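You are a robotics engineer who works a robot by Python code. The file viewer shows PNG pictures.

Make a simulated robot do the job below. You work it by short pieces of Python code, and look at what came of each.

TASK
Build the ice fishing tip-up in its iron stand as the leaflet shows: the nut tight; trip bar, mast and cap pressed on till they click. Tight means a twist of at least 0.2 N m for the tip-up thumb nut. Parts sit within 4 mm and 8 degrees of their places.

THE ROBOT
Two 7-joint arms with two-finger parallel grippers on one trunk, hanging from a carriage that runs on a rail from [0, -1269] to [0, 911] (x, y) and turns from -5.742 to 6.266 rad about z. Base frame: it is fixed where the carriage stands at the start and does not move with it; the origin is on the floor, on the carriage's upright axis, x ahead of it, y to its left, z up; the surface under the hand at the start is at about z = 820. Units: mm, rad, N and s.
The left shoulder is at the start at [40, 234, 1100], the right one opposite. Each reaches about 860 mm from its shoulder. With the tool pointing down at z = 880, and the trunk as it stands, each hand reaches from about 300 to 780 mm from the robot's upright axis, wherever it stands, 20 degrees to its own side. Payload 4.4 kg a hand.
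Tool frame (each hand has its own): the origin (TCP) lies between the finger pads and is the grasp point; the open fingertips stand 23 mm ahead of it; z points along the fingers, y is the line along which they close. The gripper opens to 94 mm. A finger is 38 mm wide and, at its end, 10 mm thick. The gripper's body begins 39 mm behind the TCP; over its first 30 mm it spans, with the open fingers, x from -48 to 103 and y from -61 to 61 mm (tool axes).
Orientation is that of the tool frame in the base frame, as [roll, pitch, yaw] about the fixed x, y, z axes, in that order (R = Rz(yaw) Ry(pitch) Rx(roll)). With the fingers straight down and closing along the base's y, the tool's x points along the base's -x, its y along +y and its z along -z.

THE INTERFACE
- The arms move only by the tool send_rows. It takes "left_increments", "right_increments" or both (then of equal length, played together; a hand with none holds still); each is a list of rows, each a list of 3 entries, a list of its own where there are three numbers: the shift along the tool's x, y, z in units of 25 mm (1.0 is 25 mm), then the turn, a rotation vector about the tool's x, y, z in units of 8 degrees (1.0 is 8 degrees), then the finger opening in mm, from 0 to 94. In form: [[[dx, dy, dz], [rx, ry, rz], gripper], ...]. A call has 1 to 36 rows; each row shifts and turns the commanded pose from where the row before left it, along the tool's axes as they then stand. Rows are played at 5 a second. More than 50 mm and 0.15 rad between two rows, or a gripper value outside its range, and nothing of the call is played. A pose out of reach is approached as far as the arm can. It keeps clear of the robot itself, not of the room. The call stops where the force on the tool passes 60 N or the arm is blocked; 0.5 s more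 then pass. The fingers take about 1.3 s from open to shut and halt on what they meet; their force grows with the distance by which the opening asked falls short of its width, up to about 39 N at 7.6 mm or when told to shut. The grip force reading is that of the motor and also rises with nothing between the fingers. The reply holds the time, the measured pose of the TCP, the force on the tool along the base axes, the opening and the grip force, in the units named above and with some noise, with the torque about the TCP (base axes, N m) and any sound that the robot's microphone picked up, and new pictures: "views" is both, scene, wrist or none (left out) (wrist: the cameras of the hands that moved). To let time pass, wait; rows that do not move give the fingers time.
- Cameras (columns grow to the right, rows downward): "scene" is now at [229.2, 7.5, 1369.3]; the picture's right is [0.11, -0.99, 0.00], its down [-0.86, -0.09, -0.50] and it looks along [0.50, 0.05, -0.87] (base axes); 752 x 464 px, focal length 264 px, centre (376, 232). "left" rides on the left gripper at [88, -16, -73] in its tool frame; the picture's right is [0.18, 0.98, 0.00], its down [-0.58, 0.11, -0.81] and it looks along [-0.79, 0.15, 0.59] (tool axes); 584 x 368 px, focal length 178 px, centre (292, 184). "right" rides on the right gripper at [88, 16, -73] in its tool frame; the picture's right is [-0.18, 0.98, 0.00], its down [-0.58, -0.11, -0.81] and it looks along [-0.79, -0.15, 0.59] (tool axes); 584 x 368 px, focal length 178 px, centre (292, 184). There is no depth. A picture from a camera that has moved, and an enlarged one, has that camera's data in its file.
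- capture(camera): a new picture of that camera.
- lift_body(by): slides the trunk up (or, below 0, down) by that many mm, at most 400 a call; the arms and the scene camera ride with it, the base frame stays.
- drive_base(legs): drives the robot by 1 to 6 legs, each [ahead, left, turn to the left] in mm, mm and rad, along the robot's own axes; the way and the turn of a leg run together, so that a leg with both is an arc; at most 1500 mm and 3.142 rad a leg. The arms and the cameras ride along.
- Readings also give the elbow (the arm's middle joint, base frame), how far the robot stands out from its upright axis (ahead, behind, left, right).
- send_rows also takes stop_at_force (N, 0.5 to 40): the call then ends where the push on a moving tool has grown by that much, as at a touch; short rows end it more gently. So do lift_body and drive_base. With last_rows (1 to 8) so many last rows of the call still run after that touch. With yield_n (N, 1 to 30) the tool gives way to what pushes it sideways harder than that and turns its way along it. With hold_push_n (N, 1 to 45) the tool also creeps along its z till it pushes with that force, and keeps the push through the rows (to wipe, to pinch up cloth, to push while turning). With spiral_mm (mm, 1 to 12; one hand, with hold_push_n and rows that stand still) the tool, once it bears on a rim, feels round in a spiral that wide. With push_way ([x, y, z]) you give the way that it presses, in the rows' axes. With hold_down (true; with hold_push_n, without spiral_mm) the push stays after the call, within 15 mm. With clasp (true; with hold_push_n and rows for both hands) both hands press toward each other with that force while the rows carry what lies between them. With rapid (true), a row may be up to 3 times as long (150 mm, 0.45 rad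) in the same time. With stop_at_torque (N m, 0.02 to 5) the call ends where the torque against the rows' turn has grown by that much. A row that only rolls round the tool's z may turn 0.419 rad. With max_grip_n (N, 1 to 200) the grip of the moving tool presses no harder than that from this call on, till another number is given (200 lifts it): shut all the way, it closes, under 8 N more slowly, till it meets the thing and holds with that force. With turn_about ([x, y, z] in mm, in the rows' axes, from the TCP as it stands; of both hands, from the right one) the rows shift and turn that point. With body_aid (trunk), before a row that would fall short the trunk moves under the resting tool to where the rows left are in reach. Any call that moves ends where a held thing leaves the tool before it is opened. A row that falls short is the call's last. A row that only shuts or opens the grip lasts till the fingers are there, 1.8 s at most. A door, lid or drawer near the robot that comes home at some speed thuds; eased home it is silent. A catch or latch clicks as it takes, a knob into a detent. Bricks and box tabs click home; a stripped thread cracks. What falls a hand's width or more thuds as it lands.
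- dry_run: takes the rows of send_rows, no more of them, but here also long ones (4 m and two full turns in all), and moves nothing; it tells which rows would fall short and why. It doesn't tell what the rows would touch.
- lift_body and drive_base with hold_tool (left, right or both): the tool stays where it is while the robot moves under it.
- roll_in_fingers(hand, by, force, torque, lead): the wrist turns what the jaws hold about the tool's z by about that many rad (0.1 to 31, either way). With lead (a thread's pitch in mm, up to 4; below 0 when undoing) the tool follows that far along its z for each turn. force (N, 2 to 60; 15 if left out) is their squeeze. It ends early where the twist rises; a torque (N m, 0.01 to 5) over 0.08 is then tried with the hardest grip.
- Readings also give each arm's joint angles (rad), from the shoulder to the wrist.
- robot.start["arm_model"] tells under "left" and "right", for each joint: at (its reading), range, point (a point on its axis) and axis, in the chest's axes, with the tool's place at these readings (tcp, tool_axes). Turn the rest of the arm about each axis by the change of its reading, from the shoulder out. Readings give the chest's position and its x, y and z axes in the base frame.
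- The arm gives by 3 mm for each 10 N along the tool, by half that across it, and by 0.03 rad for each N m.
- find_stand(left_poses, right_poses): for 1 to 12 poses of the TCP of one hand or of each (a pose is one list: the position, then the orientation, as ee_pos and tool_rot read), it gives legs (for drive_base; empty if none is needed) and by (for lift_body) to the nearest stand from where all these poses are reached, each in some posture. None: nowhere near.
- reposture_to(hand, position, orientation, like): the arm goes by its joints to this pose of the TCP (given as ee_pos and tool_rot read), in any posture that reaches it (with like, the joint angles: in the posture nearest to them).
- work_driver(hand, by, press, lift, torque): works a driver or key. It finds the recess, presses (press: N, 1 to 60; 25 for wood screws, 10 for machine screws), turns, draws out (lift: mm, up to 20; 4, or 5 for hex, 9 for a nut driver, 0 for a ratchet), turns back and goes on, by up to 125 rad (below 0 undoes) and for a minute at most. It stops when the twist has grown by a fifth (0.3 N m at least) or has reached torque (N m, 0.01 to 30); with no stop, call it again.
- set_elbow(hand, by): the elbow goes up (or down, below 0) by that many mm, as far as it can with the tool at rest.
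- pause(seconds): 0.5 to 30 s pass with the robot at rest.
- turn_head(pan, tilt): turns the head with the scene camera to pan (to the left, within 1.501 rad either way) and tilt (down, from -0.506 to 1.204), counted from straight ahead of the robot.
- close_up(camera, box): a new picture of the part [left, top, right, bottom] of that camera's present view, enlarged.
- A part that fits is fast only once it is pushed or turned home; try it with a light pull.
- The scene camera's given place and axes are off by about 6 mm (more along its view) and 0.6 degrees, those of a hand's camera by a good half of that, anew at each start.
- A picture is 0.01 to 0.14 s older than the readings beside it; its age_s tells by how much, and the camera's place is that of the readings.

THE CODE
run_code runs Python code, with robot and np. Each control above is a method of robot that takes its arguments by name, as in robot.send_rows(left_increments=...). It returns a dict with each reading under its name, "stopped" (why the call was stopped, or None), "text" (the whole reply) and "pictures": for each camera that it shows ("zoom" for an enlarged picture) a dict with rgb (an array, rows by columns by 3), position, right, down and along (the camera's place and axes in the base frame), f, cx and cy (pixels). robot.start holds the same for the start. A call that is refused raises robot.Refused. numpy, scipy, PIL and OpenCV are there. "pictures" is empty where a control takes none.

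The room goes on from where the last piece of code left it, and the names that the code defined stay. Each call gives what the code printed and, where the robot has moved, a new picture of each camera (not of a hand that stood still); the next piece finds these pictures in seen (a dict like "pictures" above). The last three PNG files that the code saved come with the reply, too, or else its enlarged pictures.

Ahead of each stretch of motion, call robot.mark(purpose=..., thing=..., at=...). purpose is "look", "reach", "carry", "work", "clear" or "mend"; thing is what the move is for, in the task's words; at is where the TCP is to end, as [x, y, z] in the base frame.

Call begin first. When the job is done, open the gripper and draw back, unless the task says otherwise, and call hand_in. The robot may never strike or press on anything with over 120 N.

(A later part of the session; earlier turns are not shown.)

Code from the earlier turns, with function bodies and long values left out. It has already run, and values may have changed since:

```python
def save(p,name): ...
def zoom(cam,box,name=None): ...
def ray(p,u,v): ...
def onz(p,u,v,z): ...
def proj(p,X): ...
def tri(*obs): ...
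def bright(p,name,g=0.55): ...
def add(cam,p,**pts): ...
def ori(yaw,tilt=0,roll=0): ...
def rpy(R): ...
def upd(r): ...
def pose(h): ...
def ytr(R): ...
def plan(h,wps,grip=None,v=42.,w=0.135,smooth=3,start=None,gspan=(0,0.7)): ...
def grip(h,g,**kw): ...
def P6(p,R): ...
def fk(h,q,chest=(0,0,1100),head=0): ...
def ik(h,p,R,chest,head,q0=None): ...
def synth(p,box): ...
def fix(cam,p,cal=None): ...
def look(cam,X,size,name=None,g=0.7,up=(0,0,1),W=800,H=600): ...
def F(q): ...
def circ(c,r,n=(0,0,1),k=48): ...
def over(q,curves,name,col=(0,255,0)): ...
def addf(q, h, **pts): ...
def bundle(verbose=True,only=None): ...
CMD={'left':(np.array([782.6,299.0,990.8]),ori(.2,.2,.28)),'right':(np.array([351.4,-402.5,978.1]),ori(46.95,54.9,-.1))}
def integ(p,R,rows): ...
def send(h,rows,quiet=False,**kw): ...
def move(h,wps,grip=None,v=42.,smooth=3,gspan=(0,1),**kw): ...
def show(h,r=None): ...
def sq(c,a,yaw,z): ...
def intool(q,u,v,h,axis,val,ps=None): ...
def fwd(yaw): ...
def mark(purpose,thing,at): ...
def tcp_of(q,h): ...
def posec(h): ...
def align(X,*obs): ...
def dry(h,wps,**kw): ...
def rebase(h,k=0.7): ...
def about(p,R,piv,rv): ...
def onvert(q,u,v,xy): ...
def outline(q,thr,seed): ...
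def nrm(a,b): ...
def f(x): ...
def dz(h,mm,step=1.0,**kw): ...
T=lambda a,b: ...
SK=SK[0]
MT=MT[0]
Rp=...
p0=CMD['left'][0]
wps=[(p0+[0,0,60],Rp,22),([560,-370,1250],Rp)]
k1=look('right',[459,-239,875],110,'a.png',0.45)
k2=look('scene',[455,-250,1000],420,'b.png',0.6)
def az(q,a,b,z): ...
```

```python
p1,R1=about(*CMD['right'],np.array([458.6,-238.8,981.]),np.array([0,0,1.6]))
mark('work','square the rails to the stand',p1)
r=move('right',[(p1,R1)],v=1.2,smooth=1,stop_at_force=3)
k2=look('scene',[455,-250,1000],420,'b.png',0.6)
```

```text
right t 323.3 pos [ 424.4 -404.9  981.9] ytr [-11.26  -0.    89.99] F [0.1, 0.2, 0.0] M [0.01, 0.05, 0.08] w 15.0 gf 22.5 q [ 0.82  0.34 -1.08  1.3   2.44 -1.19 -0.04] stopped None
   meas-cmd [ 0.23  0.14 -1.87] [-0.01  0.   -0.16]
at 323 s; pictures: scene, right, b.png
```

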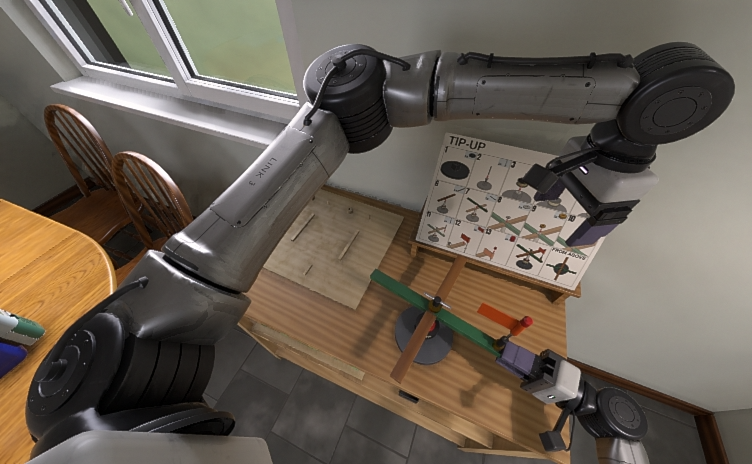

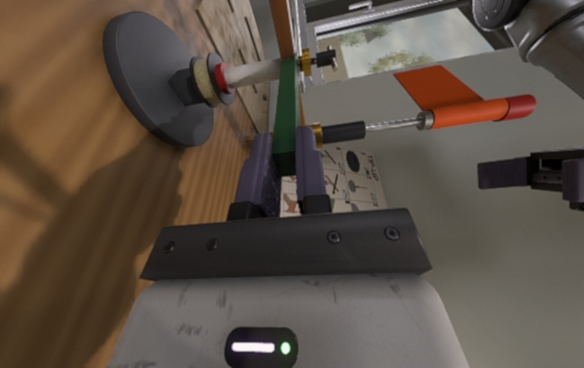

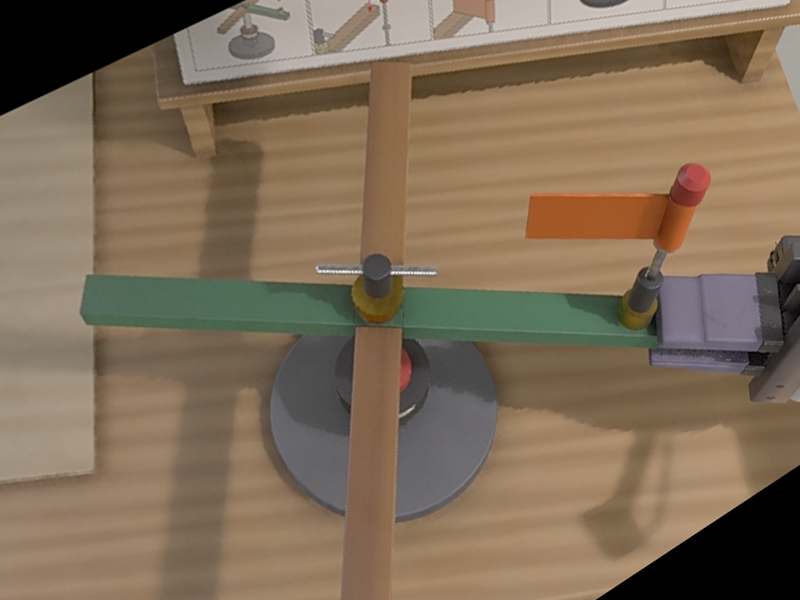

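```python
p0,R1=CMD['right'];tgt=p0-105*R1[:,2]+[-15,0,0]
if dry('right',[(p0-35*R1[:,2],R1,18),(tgt,R1)]):
    mark('clear','green rail',tgt);grip('right',44,quiet=True)
    r=move('right',[(p0-35*R1[:,2],R1,18),(tgt,R1)],grip=80,gspan=(0.4,1),smooth=2)
k1=look('right',[450,-280,985],440,'a.png',0.55)
k2=look('scene',[455,-250,1000],420,'b.png',0.6)
k3=look('right',[459,-239,1000],110,'c.png',0.55)
```

```text
7 rows: every row is in reach
right t 326.0 pos [ 389.  -508.4  982.3] ytr [-11.26  -0.    89.99] F [-0.1, 0.1, 0.3] M [0.01, -0.03, 0.02] w 80.2 gf 0.0 q [ 0.83  0.48 -1.02  1.21  2.5  -1.39 -0.1 ] stopped None
   meas-cmd [ 0.04 -0.33 -1.47] [-0.01  0.   -0.16]
at 326 s; pictures: scene, right, a.png, b.png, c.png
```

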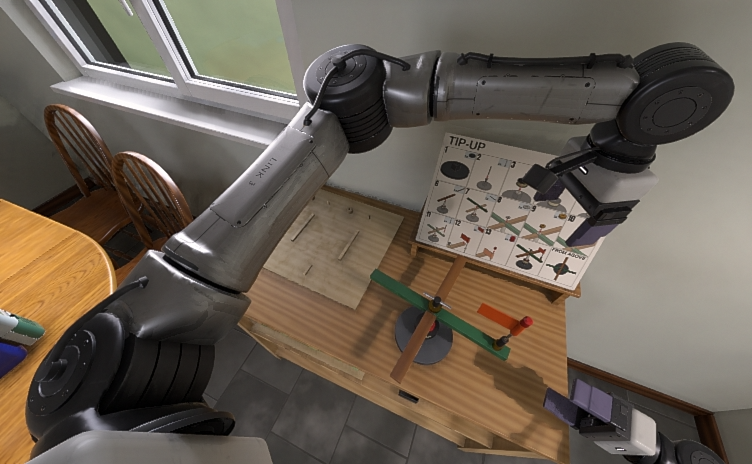

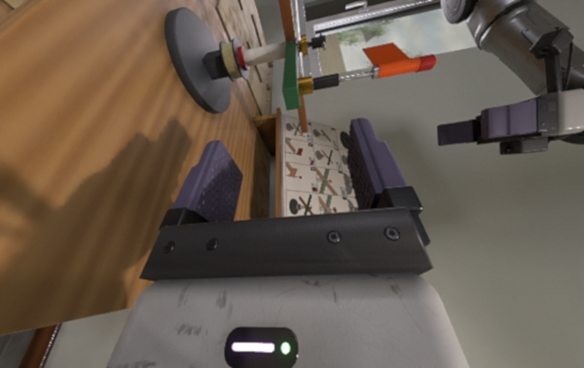

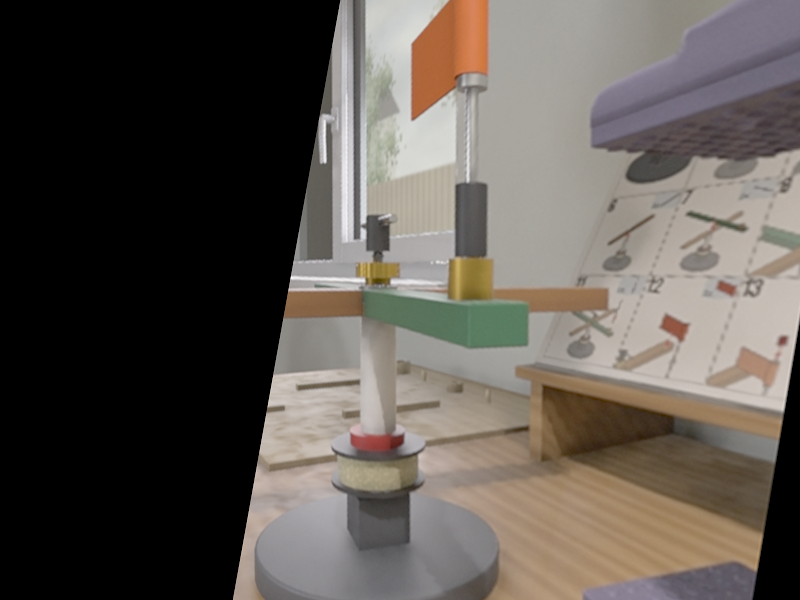

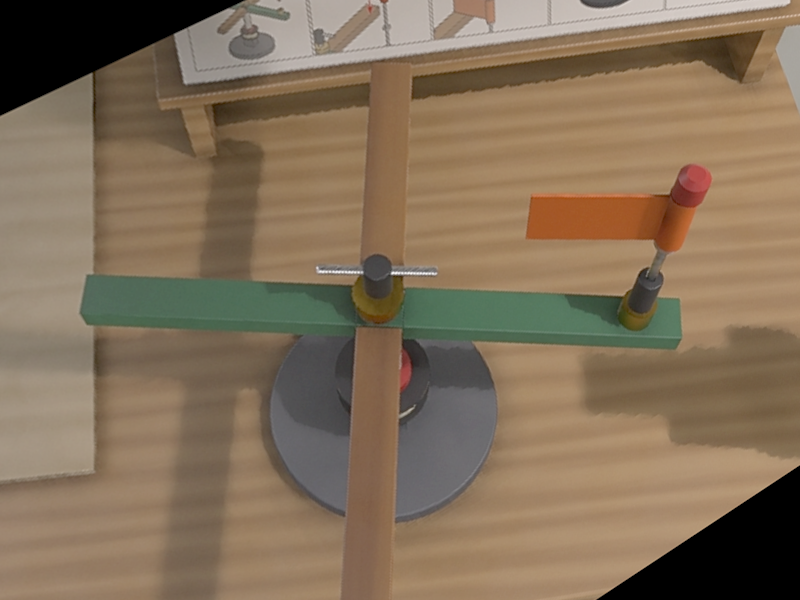

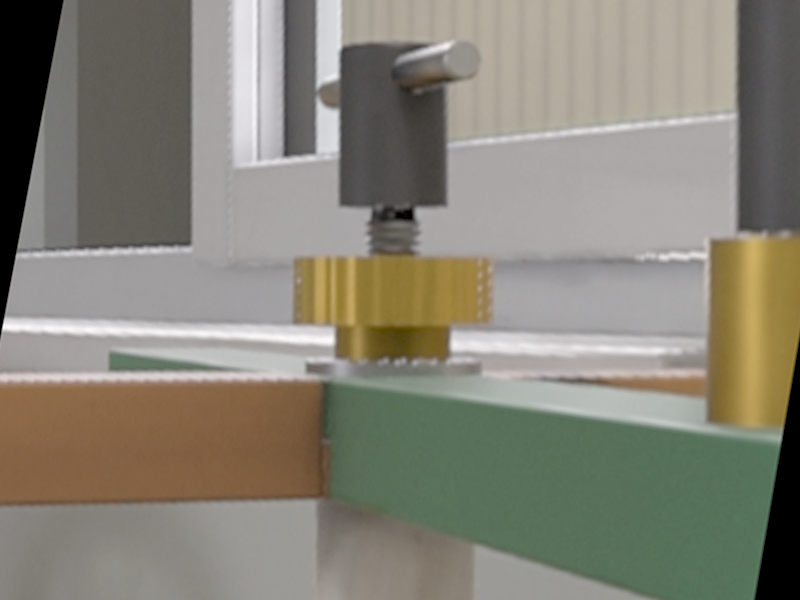

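Request:
hand_in()

```text
Handed in.
```

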